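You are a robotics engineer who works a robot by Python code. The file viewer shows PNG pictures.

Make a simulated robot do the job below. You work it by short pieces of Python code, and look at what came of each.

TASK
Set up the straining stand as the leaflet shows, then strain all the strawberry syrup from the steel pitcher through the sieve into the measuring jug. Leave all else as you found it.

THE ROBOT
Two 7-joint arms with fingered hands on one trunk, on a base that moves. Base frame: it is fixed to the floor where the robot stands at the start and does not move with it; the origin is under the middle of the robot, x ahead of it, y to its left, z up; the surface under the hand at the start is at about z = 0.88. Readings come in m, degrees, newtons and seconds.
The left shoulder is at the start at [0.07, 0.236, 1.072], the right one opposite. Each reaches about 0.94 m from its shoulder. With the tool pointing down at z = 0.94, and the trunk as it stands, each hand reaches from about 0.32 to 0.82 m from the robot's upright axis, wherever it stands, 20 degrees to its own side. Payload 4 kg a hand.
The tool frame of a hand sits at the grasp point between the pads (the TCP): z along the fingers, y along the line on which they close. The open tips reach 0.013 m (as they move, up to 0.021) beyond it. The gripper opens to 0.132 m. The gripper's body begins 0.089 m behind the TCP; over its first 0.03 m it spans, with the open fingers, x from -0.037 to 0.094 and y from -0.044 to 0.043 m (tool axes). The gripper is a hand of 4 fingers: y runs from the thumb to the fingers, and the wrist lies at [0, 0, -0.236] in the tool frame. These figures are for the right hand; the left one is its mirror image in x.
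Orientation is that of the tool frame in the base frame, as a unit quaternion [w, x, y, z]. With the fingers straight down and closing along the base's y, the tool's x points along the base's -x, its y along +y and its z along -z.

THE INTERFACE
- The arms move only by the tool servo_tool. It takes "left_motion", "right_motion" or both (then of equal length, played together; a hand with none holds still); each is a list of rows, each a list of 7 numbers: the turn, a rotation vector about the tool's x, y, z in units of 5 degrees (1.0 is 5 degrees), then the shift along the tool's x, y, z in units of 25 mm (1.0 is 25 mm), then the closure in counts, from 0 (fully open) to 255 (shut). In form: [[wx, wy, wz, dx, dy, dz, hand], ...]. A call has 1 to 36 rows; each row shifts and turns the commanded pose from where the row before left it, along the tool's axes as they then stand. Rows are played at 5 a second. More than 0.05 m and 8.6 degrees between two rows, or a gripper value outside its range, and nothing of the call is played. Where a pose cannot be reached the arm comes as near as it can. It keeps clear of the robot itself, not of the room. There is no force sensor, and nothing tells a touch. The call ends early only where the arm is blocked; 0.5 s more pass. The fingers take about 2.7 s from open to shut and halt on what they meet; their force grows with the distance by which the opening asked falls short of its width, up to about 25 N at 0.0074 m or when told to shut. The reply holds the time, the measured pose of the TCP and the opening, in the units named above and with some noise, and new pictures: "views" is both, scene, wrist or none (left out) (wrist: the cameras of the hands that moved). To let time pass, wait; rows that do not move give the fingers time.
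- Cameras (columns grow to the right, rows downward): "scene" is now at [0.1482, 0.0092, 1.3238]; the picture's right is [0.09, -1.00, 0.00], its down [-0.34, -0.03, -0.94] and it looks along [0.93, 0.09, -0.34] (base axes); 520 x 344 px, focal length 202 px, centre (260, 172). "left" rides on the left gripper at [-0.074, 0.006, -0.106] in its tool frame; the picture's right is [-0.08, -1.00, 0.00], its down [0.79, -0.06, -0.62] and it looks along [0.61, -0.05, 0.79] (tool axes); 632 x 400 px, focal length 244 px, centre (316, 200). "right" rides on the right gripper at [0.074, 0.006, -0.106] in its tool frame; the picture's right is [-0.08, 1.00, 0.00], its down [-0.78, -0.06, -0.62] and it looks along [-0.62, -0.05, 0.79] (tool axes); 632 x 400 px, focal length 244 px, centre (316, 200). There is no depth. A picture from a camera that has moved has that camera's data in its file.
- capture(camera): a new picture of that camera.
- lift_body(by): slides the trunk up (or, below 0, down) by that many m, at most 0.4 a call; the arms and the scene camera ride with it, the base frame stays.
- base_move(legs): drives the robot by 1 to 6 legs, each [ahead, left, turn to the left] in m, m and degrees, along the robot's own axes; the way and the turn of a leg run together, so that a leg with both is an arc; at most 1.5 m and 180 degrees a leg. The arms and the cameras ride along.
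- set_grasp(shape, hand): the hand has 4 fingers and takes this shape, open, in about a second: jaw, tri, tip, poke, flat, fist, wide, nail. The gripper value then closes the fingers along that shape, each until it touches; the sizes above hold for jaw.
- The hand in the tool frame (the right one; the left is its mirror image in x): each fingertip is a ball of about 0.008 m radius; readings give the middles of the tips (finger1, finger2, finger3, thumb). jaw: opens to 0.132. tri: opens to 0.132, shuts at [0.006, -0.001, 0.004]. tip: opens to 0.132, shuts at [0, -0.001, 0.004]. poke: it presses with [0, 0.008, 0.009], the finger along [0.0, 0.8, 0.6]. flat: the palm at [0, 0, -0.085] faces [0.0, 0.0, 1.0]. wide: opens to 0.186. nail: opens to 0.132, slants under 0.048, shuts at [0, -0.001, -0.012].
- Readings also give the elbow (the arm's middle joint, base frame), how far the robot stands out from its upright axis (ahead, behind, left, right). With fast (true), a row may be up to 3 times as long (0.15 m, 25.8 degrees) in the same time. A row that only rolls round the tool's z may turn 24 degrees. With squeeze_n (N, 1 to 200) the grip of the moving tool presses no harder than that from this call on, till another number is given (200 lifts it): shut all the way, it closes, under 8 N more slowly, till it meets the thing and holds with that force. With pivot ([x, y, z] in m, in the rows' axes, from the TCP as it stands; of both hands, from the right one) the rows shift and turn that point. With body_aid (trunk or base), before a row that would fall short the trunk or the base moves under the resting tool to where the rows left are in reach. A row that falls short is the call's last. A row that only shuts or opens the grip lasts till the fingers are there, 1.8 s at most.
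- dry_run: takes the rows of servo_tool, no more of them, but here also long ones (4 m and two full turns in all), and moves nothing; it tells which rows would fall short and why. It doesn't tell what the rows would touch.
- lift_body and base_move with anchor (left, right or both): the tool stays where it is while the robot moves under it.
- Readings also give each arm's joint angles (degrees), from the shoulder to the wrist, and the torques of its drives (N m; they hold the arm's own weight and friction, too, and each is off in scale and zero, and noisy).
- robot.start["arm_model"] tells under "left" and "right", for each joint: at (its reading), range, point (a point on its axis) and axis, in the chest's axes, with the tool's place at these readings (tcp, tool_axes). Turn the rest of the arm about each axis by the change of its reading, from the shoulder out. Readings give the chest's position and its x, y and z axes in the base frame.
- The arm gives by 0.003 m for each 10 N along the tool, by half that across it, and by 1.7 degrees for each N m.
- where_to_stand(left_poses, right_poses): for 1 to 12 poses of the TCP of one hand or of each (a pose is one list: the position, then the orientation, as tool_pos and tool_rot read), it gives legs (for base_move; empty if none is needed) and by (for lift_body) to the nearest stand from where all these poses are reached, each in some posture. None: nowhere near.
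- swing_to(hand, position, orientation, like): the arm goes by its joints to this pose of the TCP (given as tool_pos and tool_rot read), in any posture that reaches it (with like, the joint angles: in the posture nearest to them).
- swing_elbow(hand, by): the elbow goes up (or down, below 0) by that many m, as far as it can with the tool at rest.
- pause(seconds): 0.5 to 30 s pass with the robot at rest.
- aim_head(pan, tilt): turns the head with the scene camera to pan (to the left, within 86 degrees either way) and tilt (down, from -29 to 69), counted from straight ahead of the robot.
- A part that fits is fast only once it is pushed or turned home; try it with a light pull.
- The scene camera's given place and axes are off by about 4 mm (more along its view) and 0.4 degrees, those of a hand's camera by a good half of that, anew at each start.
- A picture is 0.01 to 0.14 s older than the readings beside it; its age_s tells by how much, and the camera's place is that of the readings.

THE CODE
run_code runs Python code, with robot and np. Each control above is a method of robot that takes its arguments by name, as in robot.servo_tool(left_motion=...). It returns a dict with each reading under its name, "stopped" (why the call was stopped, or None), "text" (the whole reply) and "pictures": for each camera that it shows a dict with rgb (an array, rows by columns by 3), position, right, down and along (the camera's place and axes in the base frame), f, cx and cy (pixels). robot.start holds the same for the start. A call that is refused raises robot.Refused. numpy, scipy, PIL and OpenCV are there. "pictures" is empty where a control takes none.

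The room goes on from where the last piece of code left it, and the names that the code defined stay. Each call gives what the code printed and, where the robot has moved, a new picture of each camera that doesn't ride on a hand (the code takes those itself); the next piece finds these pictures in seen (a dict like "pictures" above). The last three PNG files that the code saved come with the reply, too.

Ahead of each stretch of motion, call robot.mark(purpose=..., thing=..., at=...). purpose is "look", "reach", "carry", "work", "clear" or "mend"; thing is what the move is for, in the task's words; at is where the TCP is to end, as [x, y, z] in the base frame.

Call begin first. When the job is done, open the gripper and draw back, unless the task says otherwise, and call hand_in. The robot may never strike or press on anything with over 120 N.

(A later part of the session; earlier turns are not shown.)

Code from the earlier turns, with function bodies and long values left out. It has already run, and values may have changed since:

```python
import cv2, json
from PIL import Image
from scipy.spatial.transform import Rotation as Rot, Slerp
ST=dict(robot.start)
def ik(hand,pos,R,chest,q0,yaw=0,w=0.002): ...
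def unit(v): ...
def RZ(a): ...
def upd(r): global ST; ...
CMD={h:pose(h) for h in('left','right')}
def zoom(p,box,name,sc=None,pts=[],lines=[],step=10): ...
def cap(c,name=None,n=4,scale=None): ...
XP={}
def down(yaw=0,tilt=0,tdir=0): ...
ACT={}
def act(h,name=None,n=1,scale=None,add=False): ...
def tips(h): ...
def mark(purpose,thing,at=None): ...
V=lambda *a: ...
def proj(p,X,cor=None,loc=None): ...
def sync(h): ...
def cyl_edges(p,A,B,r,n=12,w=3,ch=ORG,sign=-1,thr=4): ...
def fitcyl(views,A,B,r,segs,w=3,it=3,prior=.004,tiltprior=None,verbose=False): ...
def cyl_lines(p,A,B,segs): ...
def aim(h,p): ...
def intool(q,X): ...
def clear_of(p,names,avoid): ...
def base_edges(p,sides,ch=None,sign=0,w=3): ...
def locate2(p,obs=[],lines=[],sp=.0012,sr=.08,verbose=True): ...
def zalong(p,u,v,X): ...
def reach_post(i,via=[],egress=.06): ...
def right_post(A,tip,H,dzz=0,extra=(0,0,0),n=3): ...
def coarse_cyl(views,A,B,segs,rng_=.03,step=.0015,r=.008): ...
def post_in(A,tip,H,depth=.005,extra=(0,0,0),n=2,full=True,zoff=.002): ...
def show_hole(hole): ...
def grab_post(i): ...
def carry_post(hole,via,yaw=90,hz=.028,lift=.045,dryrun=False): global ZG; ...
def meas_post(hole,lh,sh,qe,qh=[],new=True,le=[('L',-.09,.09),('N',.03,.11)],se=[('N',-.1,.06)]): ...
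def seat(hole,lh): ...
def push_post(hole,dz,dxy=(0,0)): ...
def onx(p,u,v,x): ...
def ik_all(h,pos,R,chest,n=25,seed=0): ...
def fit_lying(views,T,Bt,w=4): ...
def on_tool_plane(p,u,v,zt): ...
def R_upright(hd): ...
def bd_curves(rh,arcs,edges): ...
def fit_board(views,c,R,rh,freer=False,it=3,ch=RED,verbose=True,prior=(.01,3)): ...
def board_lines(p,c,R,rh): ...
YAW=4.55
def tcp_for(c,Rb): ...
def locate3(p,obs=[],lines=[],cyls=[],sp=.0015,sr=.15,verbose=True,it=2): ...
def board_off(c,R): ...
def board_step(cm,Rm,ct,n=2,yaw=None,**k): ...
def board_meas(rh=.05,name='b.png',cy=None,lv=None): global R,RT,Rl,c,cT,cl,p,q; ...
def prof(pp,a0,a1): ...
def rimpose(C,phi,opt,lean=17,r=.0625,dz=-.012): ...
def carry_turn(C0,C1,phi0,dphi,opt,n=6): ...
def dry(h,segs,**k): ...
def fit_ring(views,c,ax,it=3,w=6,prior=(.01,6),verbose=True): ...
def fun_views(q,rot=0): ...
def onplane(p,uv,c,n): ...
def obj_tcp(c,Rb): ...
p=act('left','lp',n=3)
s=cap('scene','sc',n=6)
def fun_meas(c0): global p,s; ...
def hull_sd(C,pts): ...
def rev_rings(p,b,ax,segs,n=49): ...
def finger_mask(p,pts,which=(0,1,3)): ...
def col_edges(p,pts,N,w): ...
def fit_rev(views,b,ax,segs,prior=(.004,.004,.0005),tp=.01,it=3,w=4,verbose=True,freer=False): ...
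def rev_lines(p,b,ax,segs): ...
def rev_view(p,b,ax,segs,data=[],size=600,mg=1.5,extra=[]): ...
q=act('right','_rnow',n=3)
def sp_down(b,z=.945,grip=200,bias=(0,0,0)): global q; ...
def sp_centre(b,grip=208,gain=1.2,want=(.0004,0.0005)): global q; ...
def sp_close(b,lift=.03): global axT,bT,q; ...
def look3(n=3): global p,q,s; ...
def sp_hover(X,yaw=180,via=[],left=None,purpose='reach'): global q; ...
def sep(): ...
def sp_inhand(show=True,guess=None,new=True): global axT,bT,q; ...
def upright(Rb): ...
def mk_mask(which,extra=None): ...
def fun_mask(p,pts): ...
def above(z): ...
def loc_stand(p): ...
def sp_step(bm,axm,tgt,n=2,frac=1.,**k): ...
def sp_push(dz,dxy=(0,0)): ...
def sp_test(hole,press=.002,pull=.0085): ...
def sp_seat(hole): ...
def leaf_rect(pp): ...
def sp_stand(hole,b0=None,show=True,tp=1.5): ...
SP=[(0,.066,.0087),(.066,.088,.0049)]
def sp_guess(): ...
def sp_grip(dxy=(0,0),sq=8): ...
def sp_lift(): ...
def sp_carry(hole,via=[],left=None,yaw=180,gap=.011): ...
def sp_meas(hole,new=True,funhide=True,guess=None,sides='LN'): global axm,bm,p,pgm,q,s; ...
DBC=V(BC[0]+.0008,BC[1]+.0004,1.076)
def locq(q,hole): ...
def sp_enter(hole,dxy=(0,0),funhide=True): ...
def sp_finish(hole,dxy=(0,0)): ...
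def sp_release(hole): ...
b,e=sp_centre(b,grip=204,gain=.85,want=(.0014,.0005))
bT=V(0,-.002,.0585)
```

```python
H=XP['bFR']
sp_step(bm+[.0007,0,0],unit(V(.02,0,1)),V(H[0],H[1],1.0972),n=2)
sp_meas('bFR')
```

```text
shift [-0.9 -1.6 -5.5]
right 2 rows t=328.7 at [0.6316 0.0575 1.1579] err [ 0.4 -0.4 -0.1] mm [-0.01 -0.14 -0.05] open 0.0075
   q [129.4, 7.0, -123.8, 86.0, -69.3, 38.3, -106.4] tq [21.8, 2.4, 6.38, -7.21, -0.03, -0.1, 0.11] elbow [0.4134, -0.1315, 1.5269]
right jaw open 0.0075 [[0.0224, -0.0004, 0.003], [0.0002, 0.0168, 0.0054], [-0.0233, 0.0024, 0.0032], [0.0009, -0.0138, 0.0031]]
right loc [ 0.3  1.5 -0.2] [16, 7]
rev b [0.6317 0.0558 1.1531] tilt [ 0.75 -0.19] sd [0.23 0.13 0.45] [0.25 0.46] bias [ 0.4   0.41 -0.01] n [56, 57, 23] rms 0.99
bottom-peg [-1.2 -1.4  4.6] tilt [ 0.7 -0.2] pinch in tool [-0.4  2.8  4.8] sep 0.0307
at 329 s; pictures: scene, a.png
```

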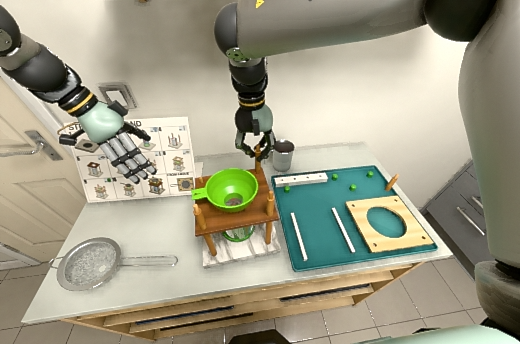

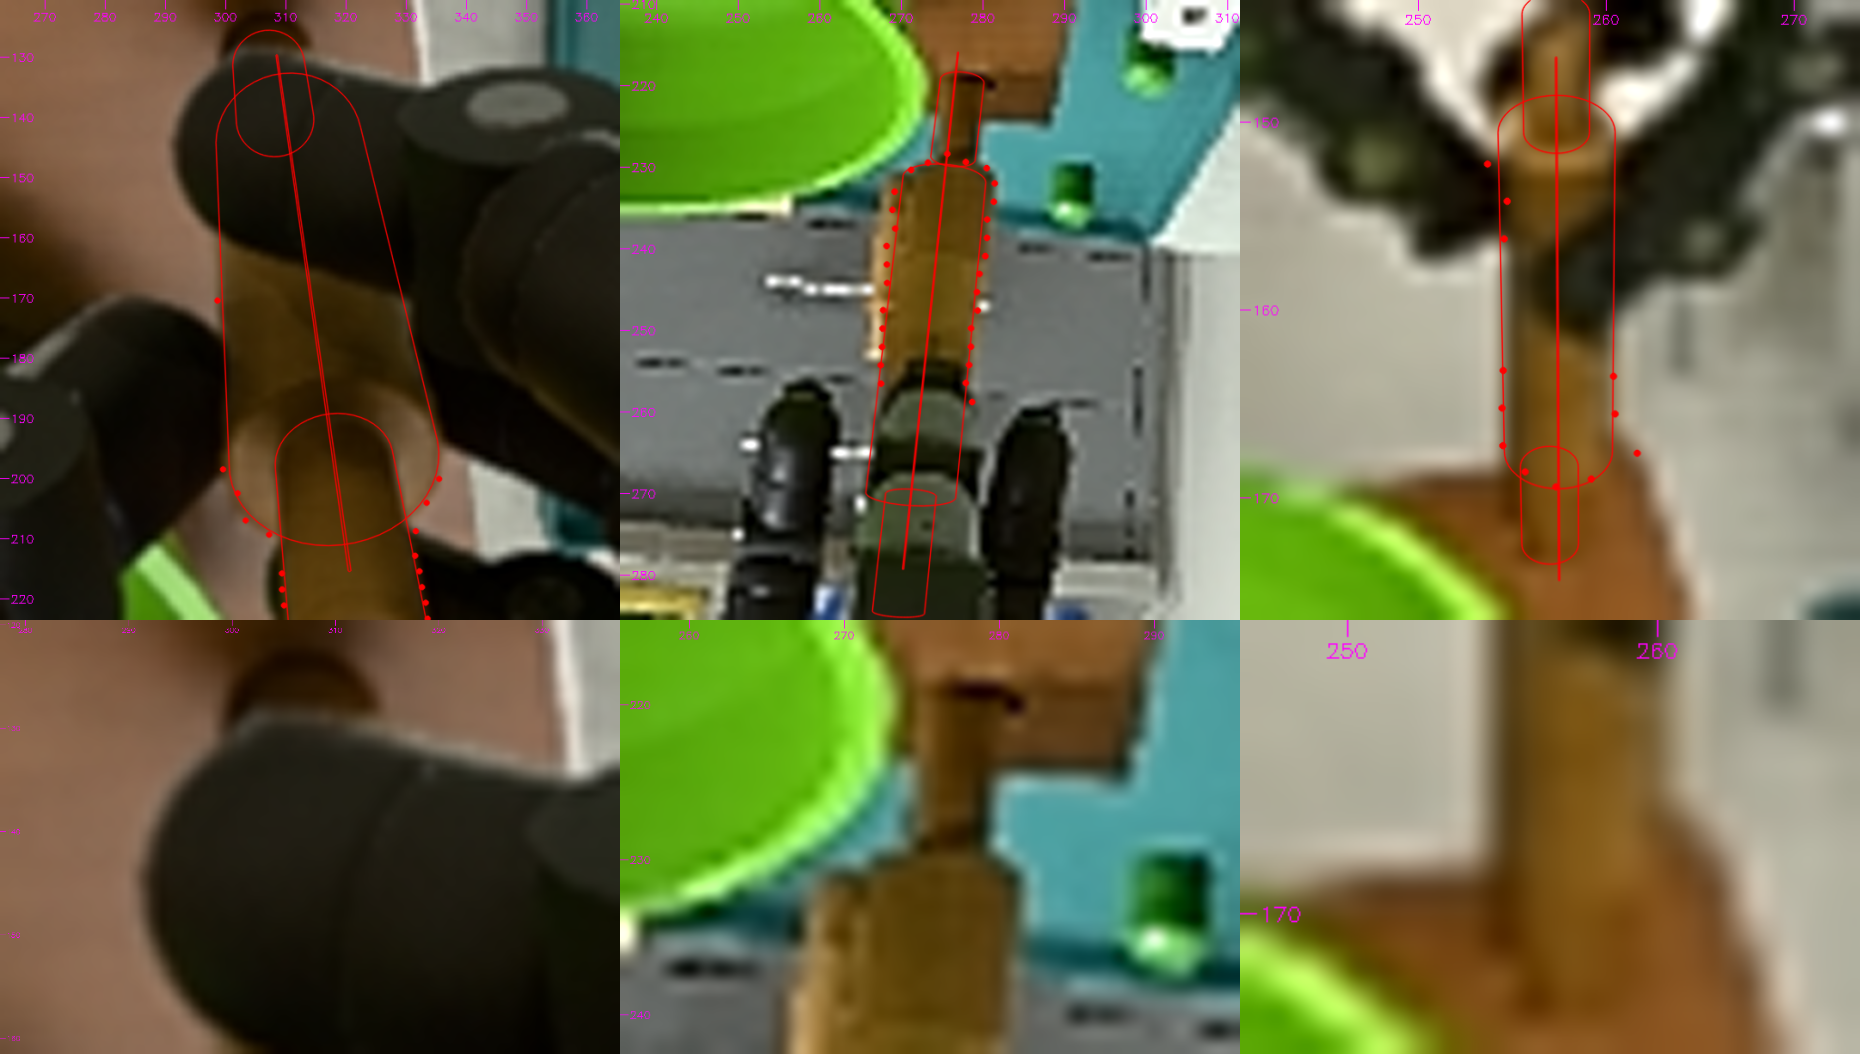

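```python
if sp_enter('bFR',(.0003,.001)): sp_finish('bFR')
```

```text
right 3 rows t=329.6 at [0.6316 0.0566 1.1491] err [ 0.  -2.3  1.7] mm [ 0.04 -0.2  -0.05] open 0.0074
   q [128.4, 7.0, -123.9, 86.2, -68.7, 37.3, -105.9] tq [21.63, 2.19, 6.52, -7.18, 0.03, -0.16, 0.14] elbow [0.4206, -0.1316, 1.5188]
right jaw open 0.0074 [[0.0222, -0.0006, 0.0024], [0.0001, 0.0163, 0.0046], [-0.0233, 0.0024, 0.0032], [0.0009, -0.0138, 0.0031]]
right loc [-1.  -1.4  0.3] [13, 5]
rev b [0.6318 0.0528 1.1455] tilt [ 0.26 -1.63] sd [0.22 0.17 0.44] [0.35 0.43] bias [0.2  0.59 0.6 ] n [45, 46, 21] rms 0.91
bottom-peg [-0.5 -3.  -3. ] tilt [ 0.3 -1.6] pinch in tool [1.2 2.1 4.1] sep 0.0301
at 330 s; pictures: scene, a.png
```

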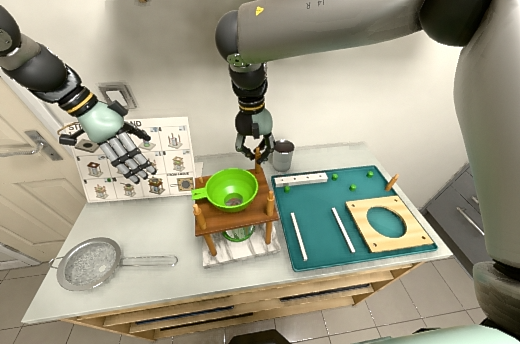

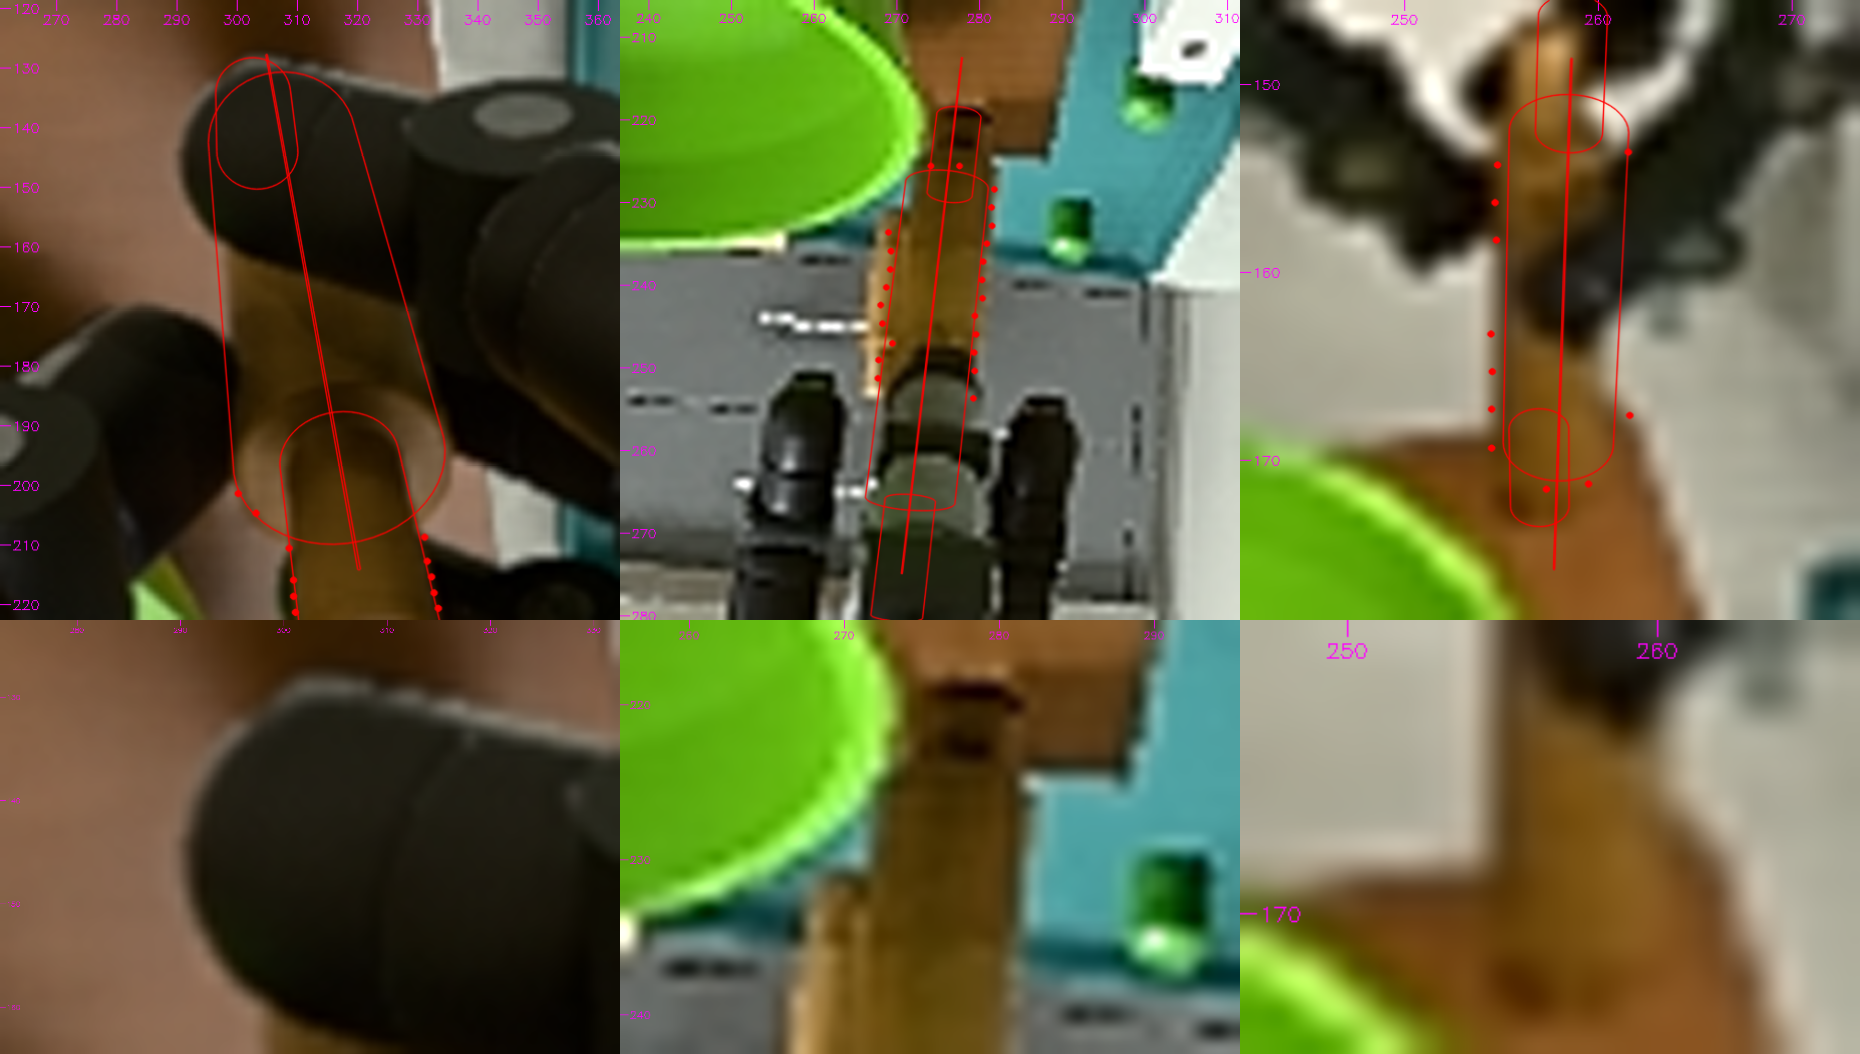

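```python
bm[2]=1.0895
sp_finish('bFR',(0,.0007))
```

```text
right 3 rows t=330.7 at [0.6326 0.0591 1.1324] err [ 1.  -0.5  1.5] mm [ 0.07 -0.21 -0.06] open 0.0066
   q [126.9, 7.2, -124.0, 86.9, -67.8, 35.6, -104.9] tq [20.77, 2.11, 6.31, -6.71, 0.09, -0.02, 0.02] elbow [0.4243, -0.1331, 1.5112]
right jaw open 0.0066 [[0.0222, -0.0006, 0.0024], [-0.0001, 0.016, 0.0049], [-0.0233, 0.0024, 0.0032], [0.0009, -0.0138, 0.0031]]
at 331 s; pictures: scene, a.png
```

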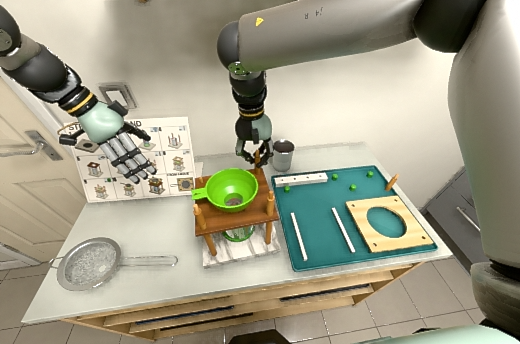

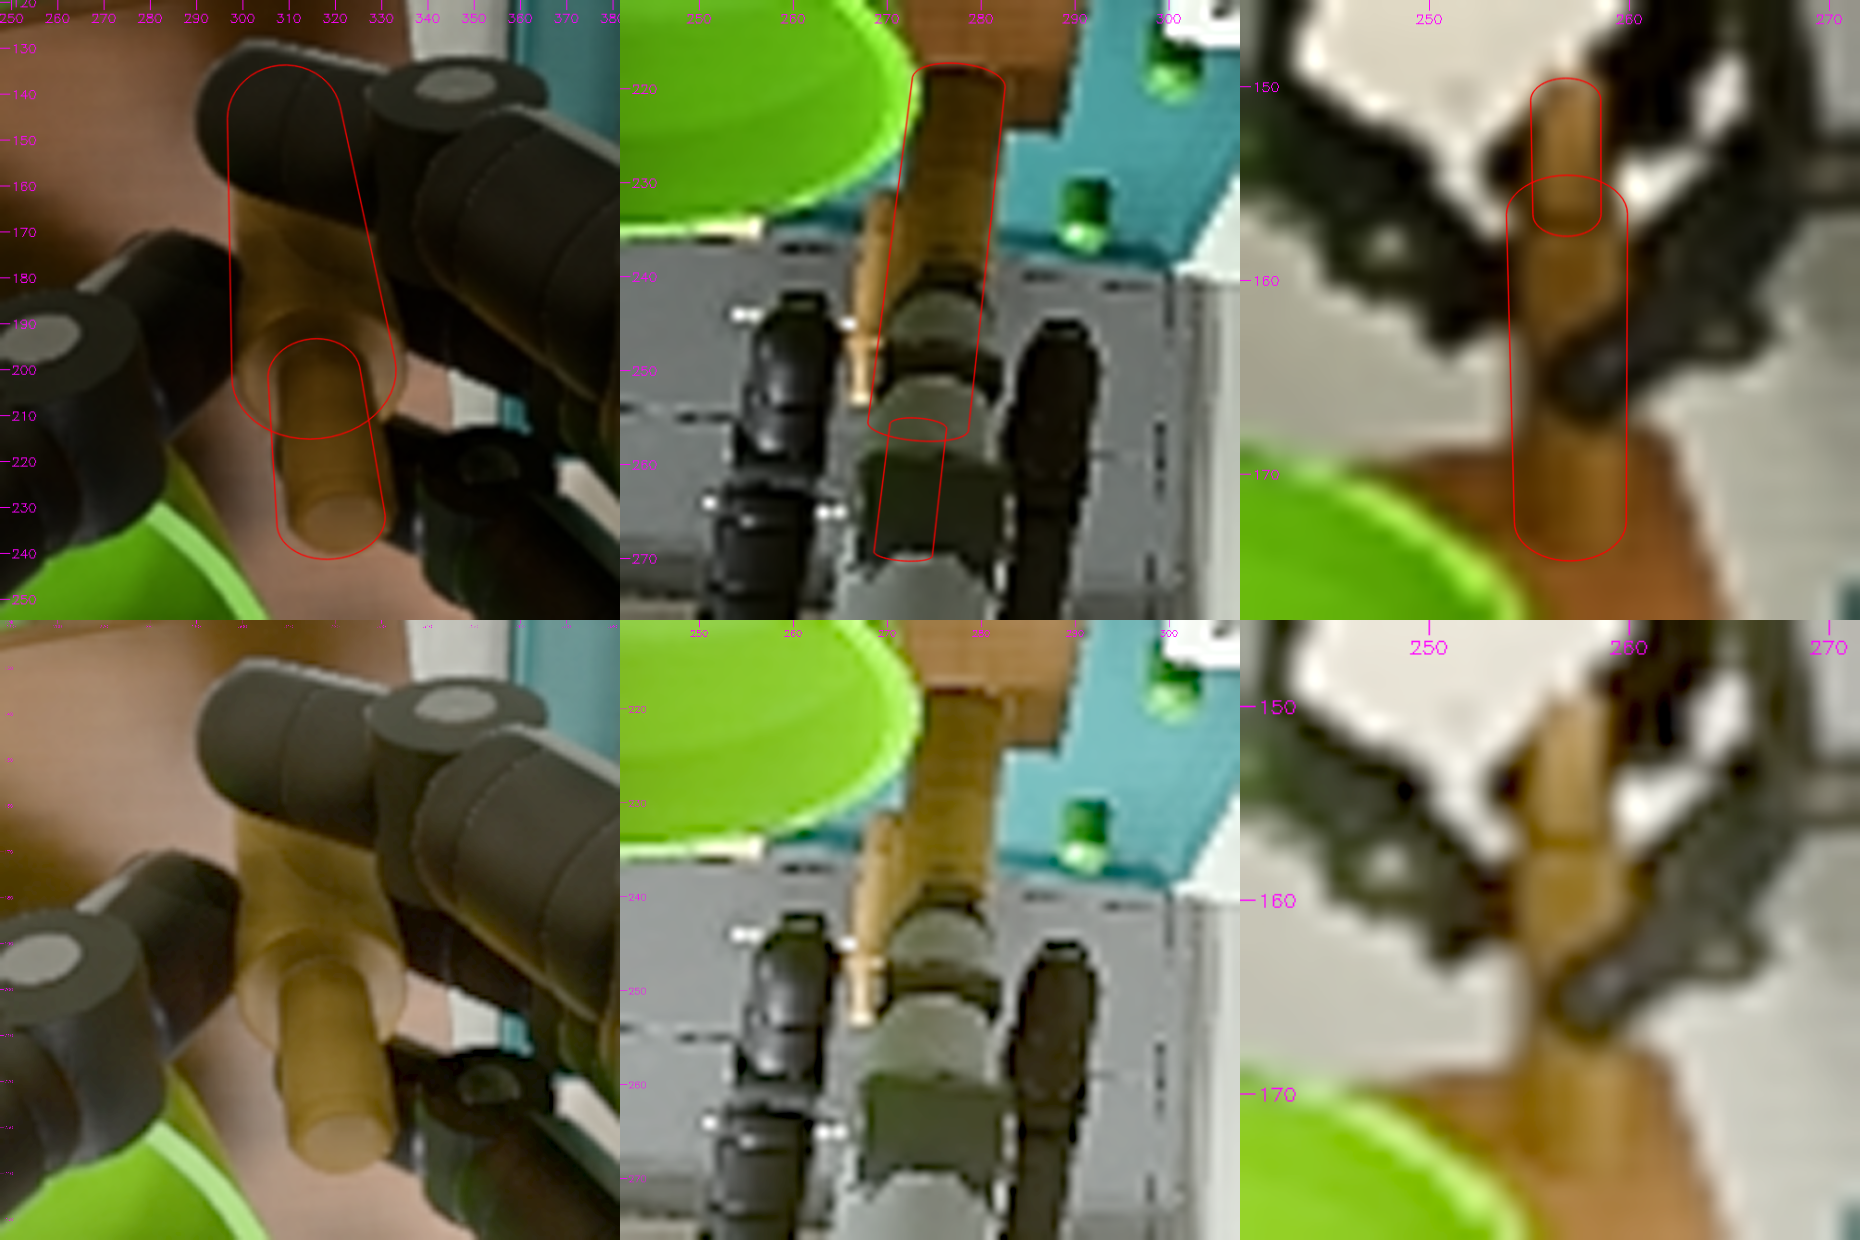

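```python
sp_release('bFR')
b=sp_hover(XP['s4t']+[.002,-.003,0],yaw=128,via=[(V(.635,-.1,1.19),down(165))])
```

```text
right 5 rows t=333.2 at [0.6316 0.0594 1.1956] err [ 0.1 -0.2  0.6] mm [-0.01 -0.23 -0.16] open 0.0362
   q [132.8, 5.9, -123.8, 83.1, -72.2, 42.7, -109.7] tq [21.32, 1.92, 5.49, -8.25, -0.05, 0.04, 0.03] elbow [0.4015, -0.124, 1.539]
rev b [0.6328 0.0571 1.076 ] tilt [-0.11 -0.05] sd [0.33 0.17 0.69] [0.15 0.31] bias [0.07] n [101] rms 0.76
 peg base in tool [-0.  -0.7 44.7]
right 17 rows t=337.8 at [ 0.6477 -0.4798  0.992 ] err [1.5 0.6 2. ] mm [-0.18 -0.1   0.22] open 0.0393
   q [106.0, 48.2, -136.8, 46.4, -70.5, 31.1, -128.9] tq [21.59, -2.71, 5.24, -5.97, 0.01, -0.09, 0.15] elbow [0.3778, -0.3599, 1.3589]
rev b [ 0.6464 -0.4799  0.8848] tilt [0. 0.] sd [0.45 0.67 1.54] [0.01 0.01] bias [0.48] n [113] rms 0.61
at 338 s; pictures: scene, a.png, b.png
```

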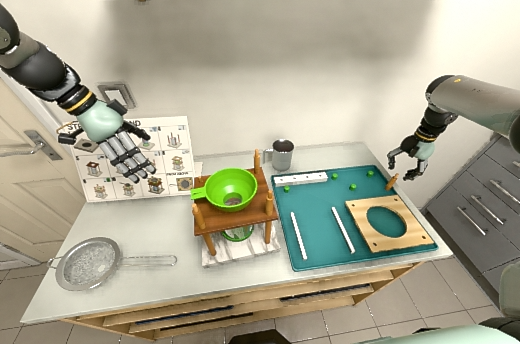

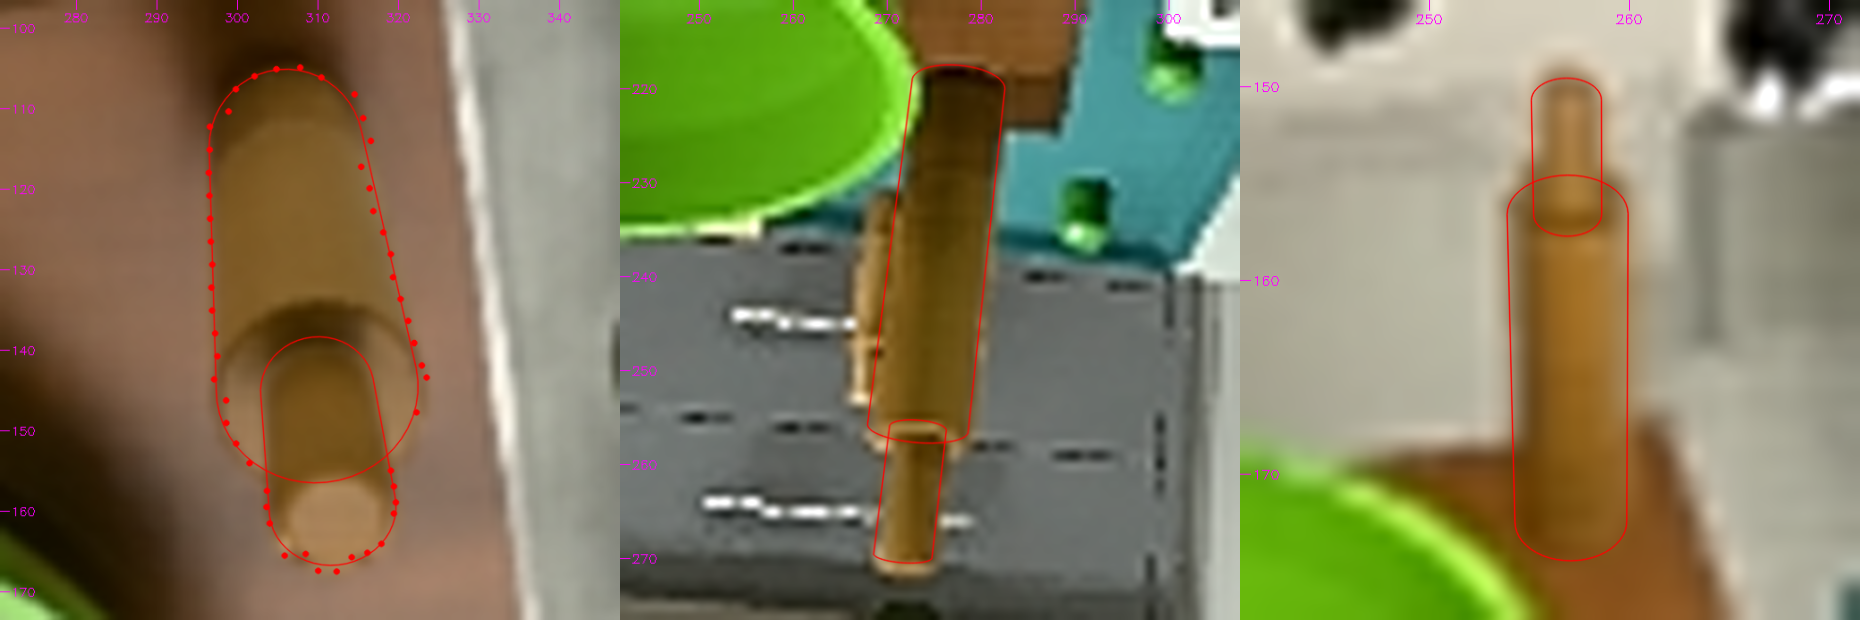

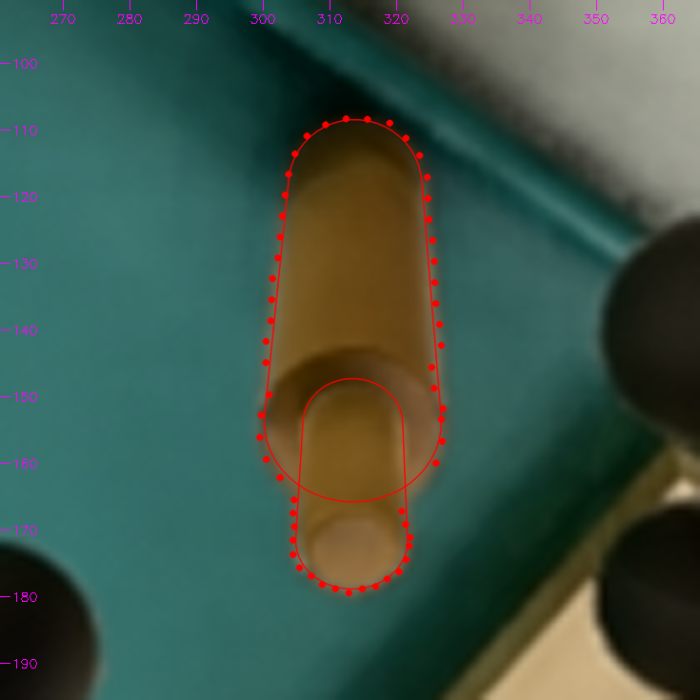

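```python
b4=b.copy()
def sp_heights(holes,n=8):
    global p,s
    p=act('left','lp',n=n); p['loc']=np.zeros(6); loc_stand(p); s=cap('scene','sc',n=n); s['loc']=np.zeros(6); ims=[];im2=[]
    for h in holes:
        H=XP[h]; b0=V(H[0],H[1],1.076); low=lambda p_,x:((x-proj(p_,b0+[0,0,.05]))@unit(proj(p_,b0+[0,0,.09])-proj(p_,b0)))<0
        print(h,end=' '); bb,aa,d=fit_rev([(p,low)],b0,V(0,0,1),SP,w=2.5,prior=(.001,.0003,.003))
        ims.append(rev_view(p,b0,V(0,0,1),SP,d,size=460,mg=1.2))
        C=np.concatenate(rev_rings(p,b0,V(0,0,1),SP)); c=(C.max(0)+C.min(0))/2; hw=max(12,(C.max(0)-C.min(0)).max()/2*1.2)
        im=zoom(p,(c[0]-hw,c[1]-hw,c[0]+hw,c[1]+hw),None,12); im2.append(cv2.resize((255*(im/255.)**.6).astype(np.uint8),(460,460)))
    Image.fromarray(np.vstack([np.hstack(ims),np.hstack(im2)])).save('a.png')
sp_heights(['bNR','bNL','bFR'])
```

```text
bNR rev b [0.4857 0.0455 1.076 ] tilt [ 0. -0.] sd [0.4 0.3 3. ] [0.01 0.01] bias [0.24] n [7] rms 2.05
bNL rev b [0.4696 0.215  1.0754] tilt [-0.  0.] sd [0.22 0.3  0.3 ] [0.01 0.01] bias [-0.36] n [30] rms 1.77
bFR rev b [0.6322 0.0574 1.0778] tilt [0. 0.] sd [0.19 0.3  0.4 ] [0.01 0.01] bias [0.] n [47] rms 1.24
at 338 s; pictures: a.png
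```

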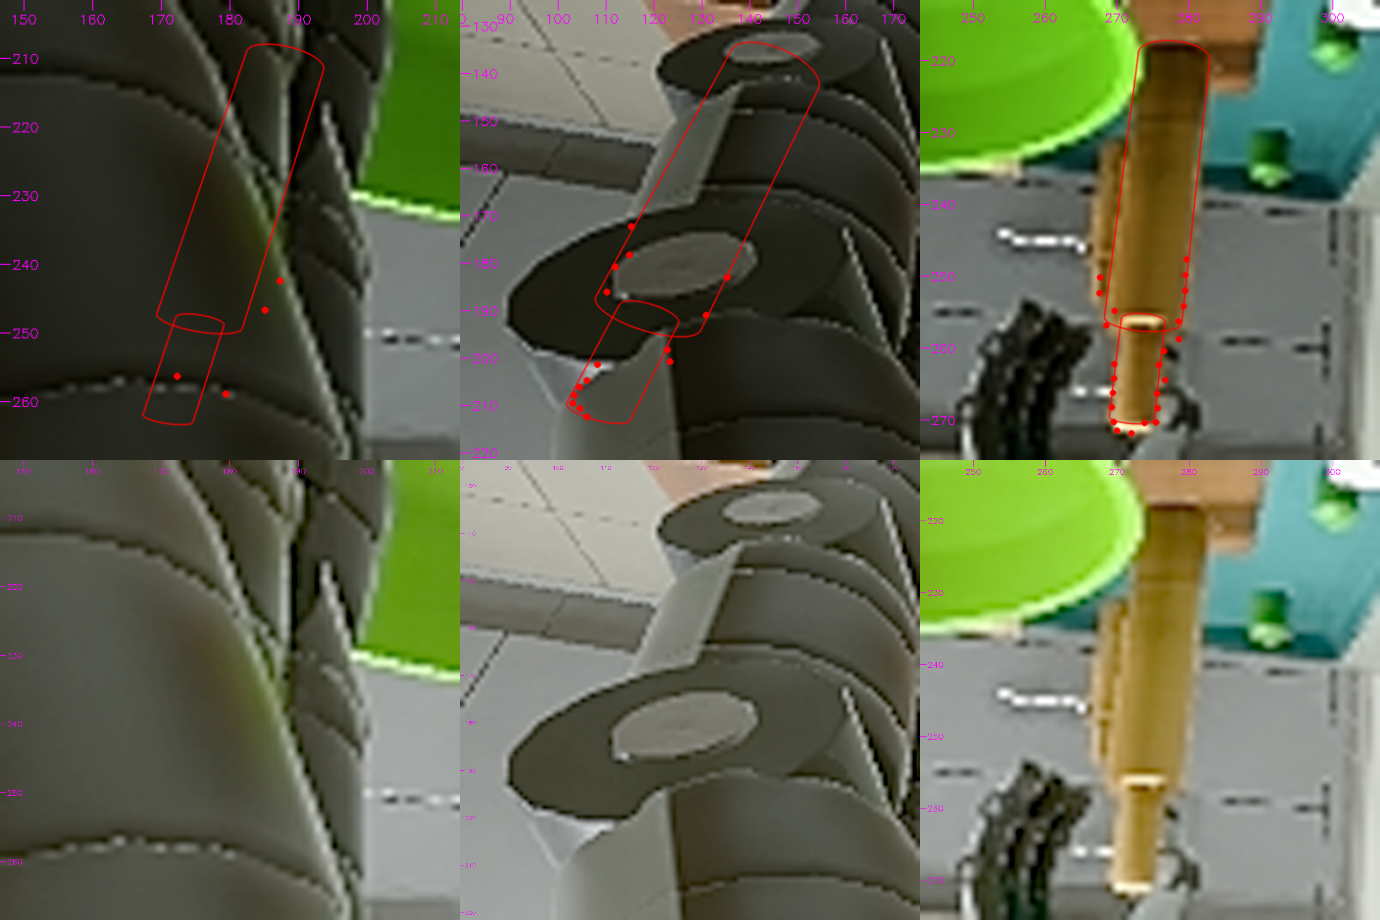

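```python
b=sp_down(V(b4[0]+.0005,b4[1]-.0006,.8865),bias=-.0003*down(128)[:,0])
```

```text
right 4 rows t=339.0 at [ 0.6464 -0.4825  0.9449] err [ 1.2 -1.7  0.9] mm [-0.23 -0.03  0.27] open 0.0274
   q [96.7, 48.5, -129.1, 42.8, -68.3, 27.3, -130.1] tq [21.77, -0.91, 5.17, -5.24, 0.12, -0.09, 0.14] elbow [0.3822, -0.3566, 1.3321]
rev b [ 0.6478 -0.4831  0.8863] tilt [-0. -0.] sd [0.25 0.4  0.51] [0.01 0.01] bias [0.05] n [121] rms 0.61
post top in tool [ 1.2 -0.7  5.7]
right jaw open 0.0274 [[0.0229, 0.0213, 0.0048], [0.0003, 0.0209, 0.0052], [-0.0232, 0.0214, 0.0049], [0.0004, -0.0213, 0.003]]
at 339 s; pictures: scene, a.png
```

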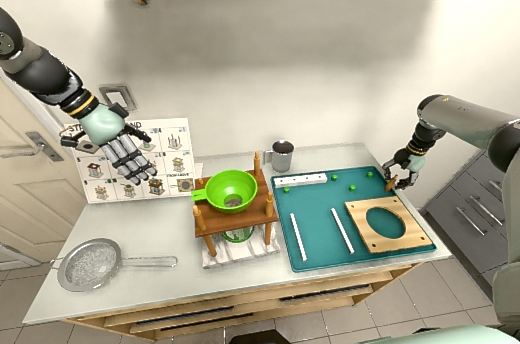

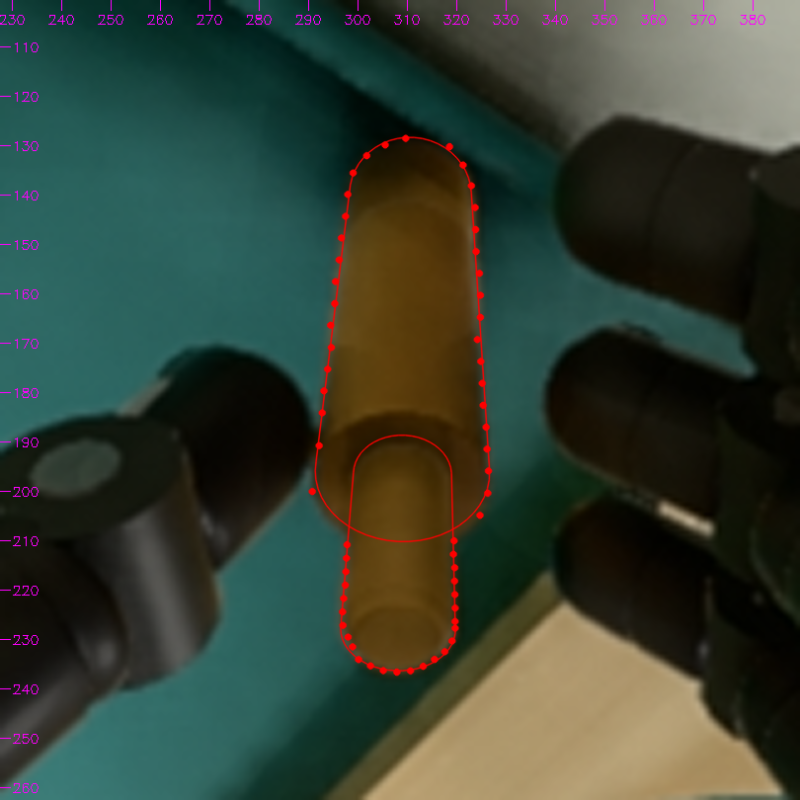

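```python
if sp_grip():
    sp_lift()
    if .028<sep()<.0335 and abs(bT[2]-.058)<.003:
        axT=unit(V(0,.07,-.99)); bT=V(0,-.002,.0585)
        sp_carry('bFL',via=[(V(.60,-.2,1.16),down(155)),(V(.575,.0,1.225),),(V(.585,.13,1.225),)])
        sp_meas('bFL',funhide=False); zoom(q,(0,0,632,300),'b.png',2,lines=board_lines(q,DBC,RZ(YAW),.05))
```

```text
right 4 rows t=341.1 at [ 0.6467 -0.4824  0.9451] err [ 1.4 -1.6  1.1] mm [-0.22 -0.06  0.28] open 0.0098
   q [96.7, 48.5, -129.1, 42.8, -68.3, 27.3, -130.0] tq [21.32, -1.06, 4.76, -5.61, 0.1, -0.02, 0.06] elbow [0.3829, -0.3567, 1.3305]
right jaw open 0.0098 [[0.0239, 0.0057, 0.0049], [0.0005, 0.0151, 0.0049], [-0.0231, 0.0054, 0.0053], [0.0004, -0.017, 0.0038]]
sep 0.03211899749369523
right 3 rows t=342.1 at [ 0.646  -0.4818  0.9689] err [ 0.8 -1.   0.9] mm [-0.2  -0.13  0.28] open 0.0077
   q [99.9, 48.9, -129.6, 43.6, -70.9, 27.2, -131.1] tq [21.04, -1.87, 4.92, -5.74, 0.04, 0.04, 0.07] elbow [0.3843, -0.3615, 1.3456]
right jaw open 0.0077 [[0.0228, 0.004, 0.0026], [0.0007, 0.0158, 0.0065], [-0.0219, 0.001, 0.003], [-0.0001, -0.0153, 0.0038]]
rev b [ 0.6437 -0.4819  0.9625] tilt [-3.53 -5.74] sd [0.49 0.68 0.98] [0.74 0.57] bias [0.23] n [66] rms 0.79
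pinch in tool [-1.4  1.9  6.4] bottom [-3.7 -4.  59.1] [2.5561 6.3423] sep 0.0312
DRY 29 rows: right hand would fall short: row 27 (row 27: the arm would meet the robot's body; short by 0.009 m and 2.0 degrees; the last pose is in reach with the trunk moved by 0.05 m; with body_aid the robot looks for a place from which the rows are in reach)
right fingertips at the last pose, as now bent (base frame): [[0.641, 0.226, 1.161], [0.618, 0.213, 1.159], [0.595, 0.228, 1.16], [0.618, 0.244, 1.159]]
Traceback (most recent call last):
  File "code176", line 5, in <module>
    sp_carry('bFL',via=[(V(.60,-.2,1.16),down(155)),(V(.575,.0,1.225),),(V(.585,.13,1.225),)])
    ~~~~~~~~^^^^^^^^^^^^^^^^^^^^^^^^^^^^^^^^^^^^^^^^^^^^^^^^^^^^^^^^^^^^^^^^^^^^^^^^^^^^^^^^^^
  File "code163", line 5, in sp_carry
    mv(right=[([(p0+[0,0,.07],)]+via+[(tg+[0,-.008,.035],Rt),(tg,Rt)],dict(v=.033,rad=.04))],left=left,base='cmd')
    ~~^^^^^^^^^^^^^^^^^^^^^^^^^^^^^^^^^^^^^^^^^^^^^^^^^^^^^^^^^^^^^^^^^^^^^^^^^^^^^^^^^^^^^^^^^^^^^^^^^^^^^^^^^^^^
  File "code19", line 29, in mv
    if not ok: raise RuntimeError('not in reach')
               ^^^^^^^^^^^^^^^^^^^^^^^^^^^^^^^^^^
RuntimeError: not in reach
at 342 s; pictures: scene, a.png
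```

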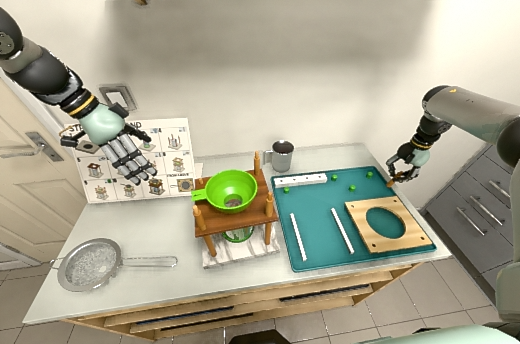

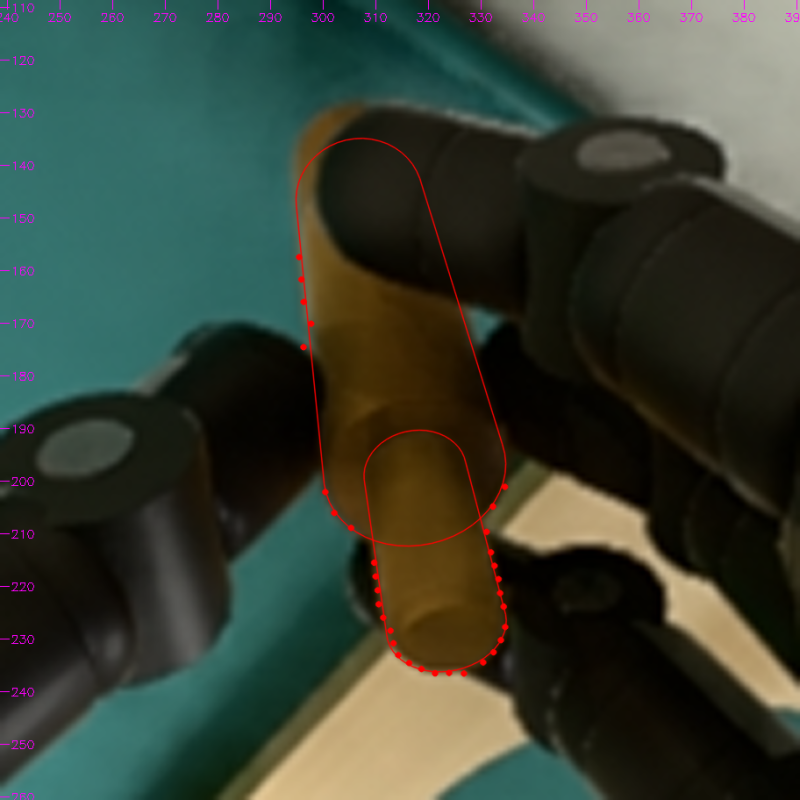

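```python
def pq(p_,R_): 
    x,y,z,w=Rot.from_matrix(R_).as_quat(); return [float(v) for v in list(p_)+[w,x,y,z]]
CAPS=[V(.693,-.072,0),V(.731,-.290,0),V(.665,-.339,0),V(.7265,-.447,0)]
FLx=XP['bFL']
poses=[pq(V(FLx[0],FLx[1],1.22),upright(down(180))),pq(V(FLx[0],FLx[1],1.13),upright(down(180))),pq(V(.58,-.374,.91),down(90)),pq(V(.63,.142,1.2),down(94)),
       pq(V(XP['bNR'][0],XP['bNR'][1],1.22),down(180)),pq(V(XP['bNL'][0],XP['bNL'][1],1.22),down(180))]+[pq(c_+[0,0,.905],down(120)) for c_ in CAPS]+[pq(CAPS[3]+[0,0,.96],down(120))]
r=robot.where_to_stand(right_poses=poses); print(r['text'])
r=robot.where_to_stand(right_poses=poses[:9]); print(r['text'])
r=robot.where_to_stand(right_poses=poses[:6]); print(r['text'])
ch=np.array(ST['chest position']); print(ch, ST['robot x, y, heading'], ST['stands out'])
for yawb,dz in((0,0),(0,.05),(15,0),(20,0),(20,.03)):
    out=[]
    for ps_ in poses:
        Rr=Rot.from_quat(ps_[4:]+[ps_[3]]).as_matrix(); best=None
        for q0 in([120,15,-115,90,-68,35,-90],[100,48,-130,45,-68,27,-120]):
            qq,ep,er=ik('right',ps_[:3],Rr,ch+[0,0,dz],np.array(q0,float),yaw=yawb)
            if best is None or ep<best[0]-1e-4: best=(ep,qq)
        out.append('%.0f/%.0f,%.0f'%(best[0]*1000,best[1][1],best[1][3]))
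    print(yawb,dz,out)
```

```text
legs: [[0.0, -0.075, 0.0], [0.0, 0.0, 30.0]]
by: -0.1
legs: [[0.0, 0.0, 15.0]]
by: 0.0
legs: [[0.0, 0.0, 15.0]]
by: 0.0
[0.0699 0.1201 1.3211] [0.0655, 0.1183, 0.2] [0.655, 0.288, 0.558, 0.691]
0 0 ['0/-23,63', '0/-20,62', '0/60,84', '0/-2,68', '0/24,116', '0/-2,96', '0/20,70', '0/28,46', '0/43,66', '11/29,17', '10/29,19']
0 0.05 ['0/-21,60', '0/-19,63', '0/58,80', '0/0,72', '0/24,120', '0/-2,100', '0/18,64', '0/25,40', '0/41,61', '15/28,14', '11/29,17']
15 0 ['0/1,75', '0/4,81', '0/90,91', '0/21,89', '0/42,129', '0/15,110', '0/45,88', '0/56,66', '0/70,78', '0/55,37', '0/56,39']
20 0 ['0/9,81', '0/12,87', '0/99,92', '0/28,95', '0/48,133', '0/20,114', '0/53,92', '0/65,70', '0/81,80', '0/64,41', '0/65,42']
20 0.03 ['0/10,84', '0/12,88', '0/97,90', '0/30,96', '0/48,135', '0/20,117', '0/52,90', '0/64,68', '0/78,78', '0/62,39', '0/65,42']
at 342 s; pictures: scene
```

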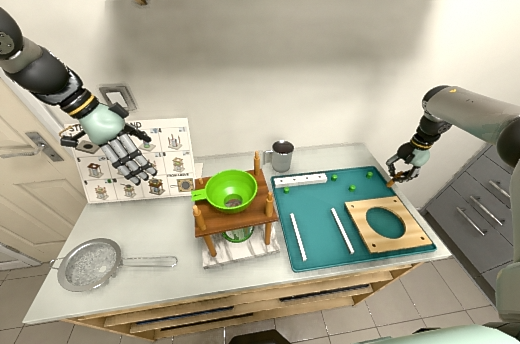

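```python
mark('carry','short post',ACT['right'][0])
r=upd(robot.base_move(legs=[[-0.008,0,20]],anchor='both')); print(r['text'])
r=upd(robot.aim_head(pan=-28,tilt=46)); 
for h in('left','right'):
    Rold=CMD[h][1]; act(h,h+'m',n=2); CMD[h]=(ACT[h][0],ACT[h][1]); sync(h); print(h,ACT[h][0],CMD[h][0],np.degrees(Rot.from_matrix(Rold@ACT[h][1].T).as_rotvec()))
tips('right'); sp_inhand()
```

```text
time: 346.1
left_tool_pos: [0.6276, 0.3549, 1.189]
left_tool_rot: [0.118, 0.761, -0.621, 0.144]
left_opening: 0.1318
left_shape: jaw
left_fingertips: [[-0.0226, 0.0738, 0.0049], [-0.0007, 0.0728, 0.0051], [0.0231, 0.0742, 0.0052], [-0.0001, -0.0759, 0.0019]]
left_joint angles: [119.3, 14.9, -114.4, 71.2, -63.5, 46.0, -34.3]
left_joint torques: [21.4, -0.59, 7.38, -4.32, 0.61, 0.35, 0.17]
left_elbow: [0.3016, 0.529, 1.4797]
right_tool_pos: [0.6557, -0.472, 0.9693]
right_tool_rot: [0.001, 0.902, -0.432, 0.001]
right_opening: 0.0053
right_shape: jaw
right_fingertips: [[0.0225, 0.0022, 0.0029], [0.0006, 0.0149, 0.0066], [-0.0232, 0.0001, 0.004], [-0.0001, -0.0153, 0.0038]]
right_joint angles: [113.9, 84.1, -128.0, 54.0, -79.6, 10.1, -138.0]
right_joint torques: [9.16, -7.06, 7.12, -2.9, 0.1, 0.08, 0.03]
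right_elbow: [0.3854, -0.3753, 1.3289]
trunk travel left (down, up): [-0.802, 0.138]
robot x, y, heading: [0.0536, 0.1185, 21.1]
stands out: [0.705, 0.288, 0.377, 0.866]
chest position: [0.0617, 0.1183, 1.3226]
chest axes: [[0.9343, 0.3566, -0.003], [-0.3566, 0.9343, 0.0022], [0.0036, -0.001, 1.0]]
head pan, tilt: [-8.0, 45.9]
left [0.627  0.3546 1.1878] [0.6277 0.3553 1.1886] [-0.2419 -0.1115 -1.0513]
right [ 0.6558 -0.4721  0.9693] [ 0.6564 -0.4713  0.9698] [ 0.149  -0.1379 -0.9156]
right jaw open 0.0053 [[0.0225, 0.0022, 0.0029], [0.0006, 0.0149, 0.0066], [-0.0232, 0.0001, 0.004], [-0.0001, -0.0153, 0.0038]]
rev b [ 0.6539 -0.4726  0.963 ] tilt [-0.82 -4.01] sd [0.54 0.76 1.19] [0.67 0.51] bias [0.24] n [63] rms 0.44
pinch in tool [-0.9  1.8  6.3] bottom [-3.4 -1.3 59.1] [2.6331 3.3595] sep 0.0303
at 347 s; pictures: scene, a.png
```

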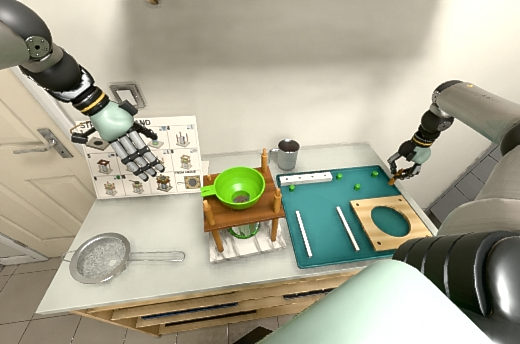

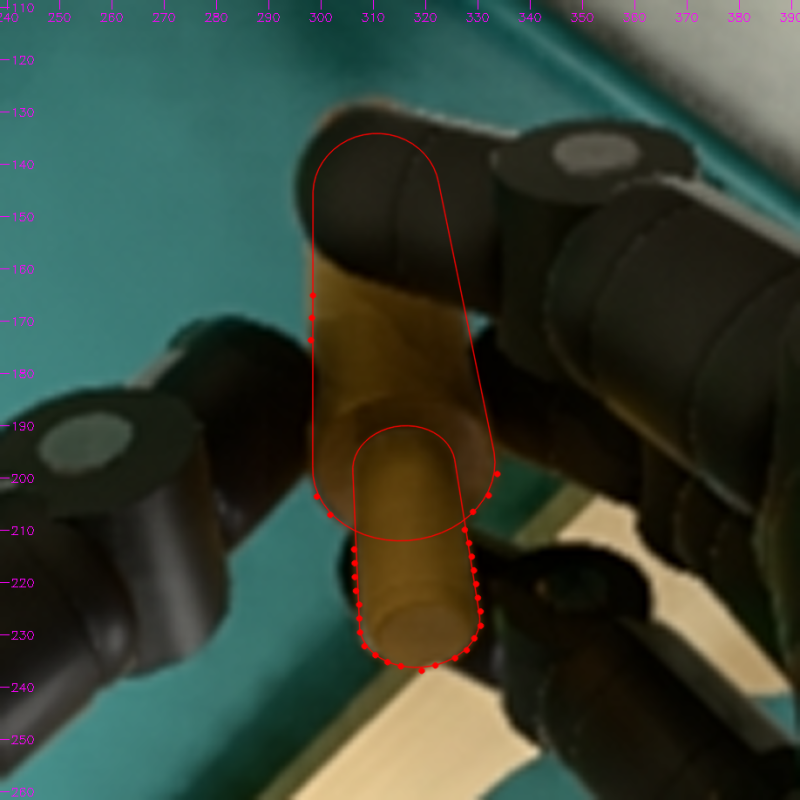

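```python
axT=unit(V(0,.058,-.99)); bT=V(0,-.0013,.059)
sp_carry('bFL',via=[(V(.60,-.2,1.16),down(155)),(V(.575,.0,1.225),),(V(.585,.13,1.225),)])
sp_meas('bFL',funhide=False); zoom(q,(0,0,632,300),'b.png',2,lines=board_lines(q,DBC,RZ(YAW),.05));
```

```text
DRY 28 rows: right hand would fall short: row 2, 3, 4, 5, 6, 7, 8, 9, 10, 11, 12, 13, 14, 16 (row 2: joint 3, 5 at its end (1 is at the shoulder); short by 0.006 m and 0.0 degrees; another posture of the arm reaches the last pose; with body_aid the robot looks for a place from which the rows are in reach)
right fingertips at the last pose, as now bent (base frame): [[0.641, 0.228, 1.16], [0.618, 0.214, 1.158], [0.595, 0.229, 1.159], [0.618, 0.244, 1.159]]
Traceback (most recent call last):
  File "code179", line 2, in <module>
    sp_carry('bFL',via=[(V(.60,-.2,1.16),down(155)),(V(.575,.0,1.225),),(V(.585,.13,1.225),)])
    ~~~~~~~~^^^^^^^^^^^^^^^^^^^^^^^^^^^^^^^^^^^^^^^^^^^^^^^^^^^^^^^^^^^^^^^^^^^^^^^^^^^^^^^^^^
  File "code163", line 5, in sp_carry
    mv(right=[([(p0+[0,0,.07],)]+via+[(tg+[0,-.008,.035],Rt),(tg,Rt)],dict(v=.033,rad=.04))],left=left,base='cmd')
    ~~^^^^^^^^^^^^^^^^^^^^^^^^^^^^^^^^^^^^^^^^^^^^^^^^^^^^^^^^^^^^^^^^^^^^^^^^^^^^^^^^^^^^^^^^^^^^^^^^^^^^^^^^^^^^
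  File "code19", line 29, in mv
    if not ok: raise RuntimeError('not in reach')
               ^^^^^^^^^^^^^^^^^^^^^^^^^^^^^^^^^^
RuntimeError: not in reach
at 347 s; pictures: scene
```

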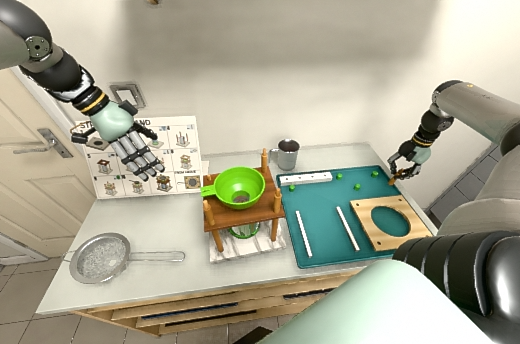

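```python
H=XP['bFL']; Rt=upright(down(180)); tg=V(H[0],H[1],1.105)-Rt@bT; p0,R0_=CMD['right']
tail=[(V(.575,.0,1.225),down(170)),(V(.585,.13,1.225),),(tg+[0,-.008,.035],Rt),(tg,Rt)]
tail2=[(V(.575,.0,1.225),down(170,8,10)),(V(.585,.13,1.225),),(tg+[0,-.008,.035],Rt),(tg,Rt)]
opts={'a':[(V(.65,-.35,1.0),down(135)),(V(.62,-.15,1.08),down(150))]+tail,
 'b':[(V(.65,-.36,1.02),down(135,10,-30)),(V(.61,-.15,1.13),down(150,10,-10))]+tail,
 'c':[(V(.65,-.36,1.02),down(135,10,-30)),(V(.61,-.15,1.13),down(150,12,-10))]+tail2,
 'd':[(V(.65,-.36,1.0),down(135,12,-30)),(V(.62,-.15,1.10),down(150,15,-10))]+tail2}
for k,w_ in opts.items(): print(k,dry('right',[(w_,dict(v=.033,rad=.04))]))
```

```text
a (27, 'right hand would fall short: row 4, 5, 6, 7, 8, 9, 10, 11, 12, 13, 14, 15, 16, 17 (row 4: joint 3, 5 at its end (1 is at the shoulder); short by 0.031 m and 2.0 degrees; another posture of the arm reaches the last pose; with body_aid the robot looks for a place from which the rows are in reach)')
b (27, 'right hand would fall short: row 22, 23, 24, 25 (row 22: joint 2, 5 at its end (1 is at the shoulder); short by 0.012 m and 1.0 degrees; another posture of the arm reaches the last pose; with body_aid the robot looks for a place from which the rows are in reach)')
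c (27, 'right hand would fall short: row 23, 24, 25 (row 23: joint 2, 5 at its end (1 is at the shoulder); short by 0.028 m and 4.0 degrees; another posture of the arm reaches the last pose; with body_aid the robot looks for a place from which the rows are in reach)')
d (27, 'right hand would fall short: row 23, 24, 25 (row 23: joint 2, 5 at its end (1 is at the shoulder); short by 0.027 m and 4.0 degrees; another posture of the arm reaches the last pose; with body_aid the robot looks for a place from which the rows are in reach)')
at 347 s; pictures: scene
```

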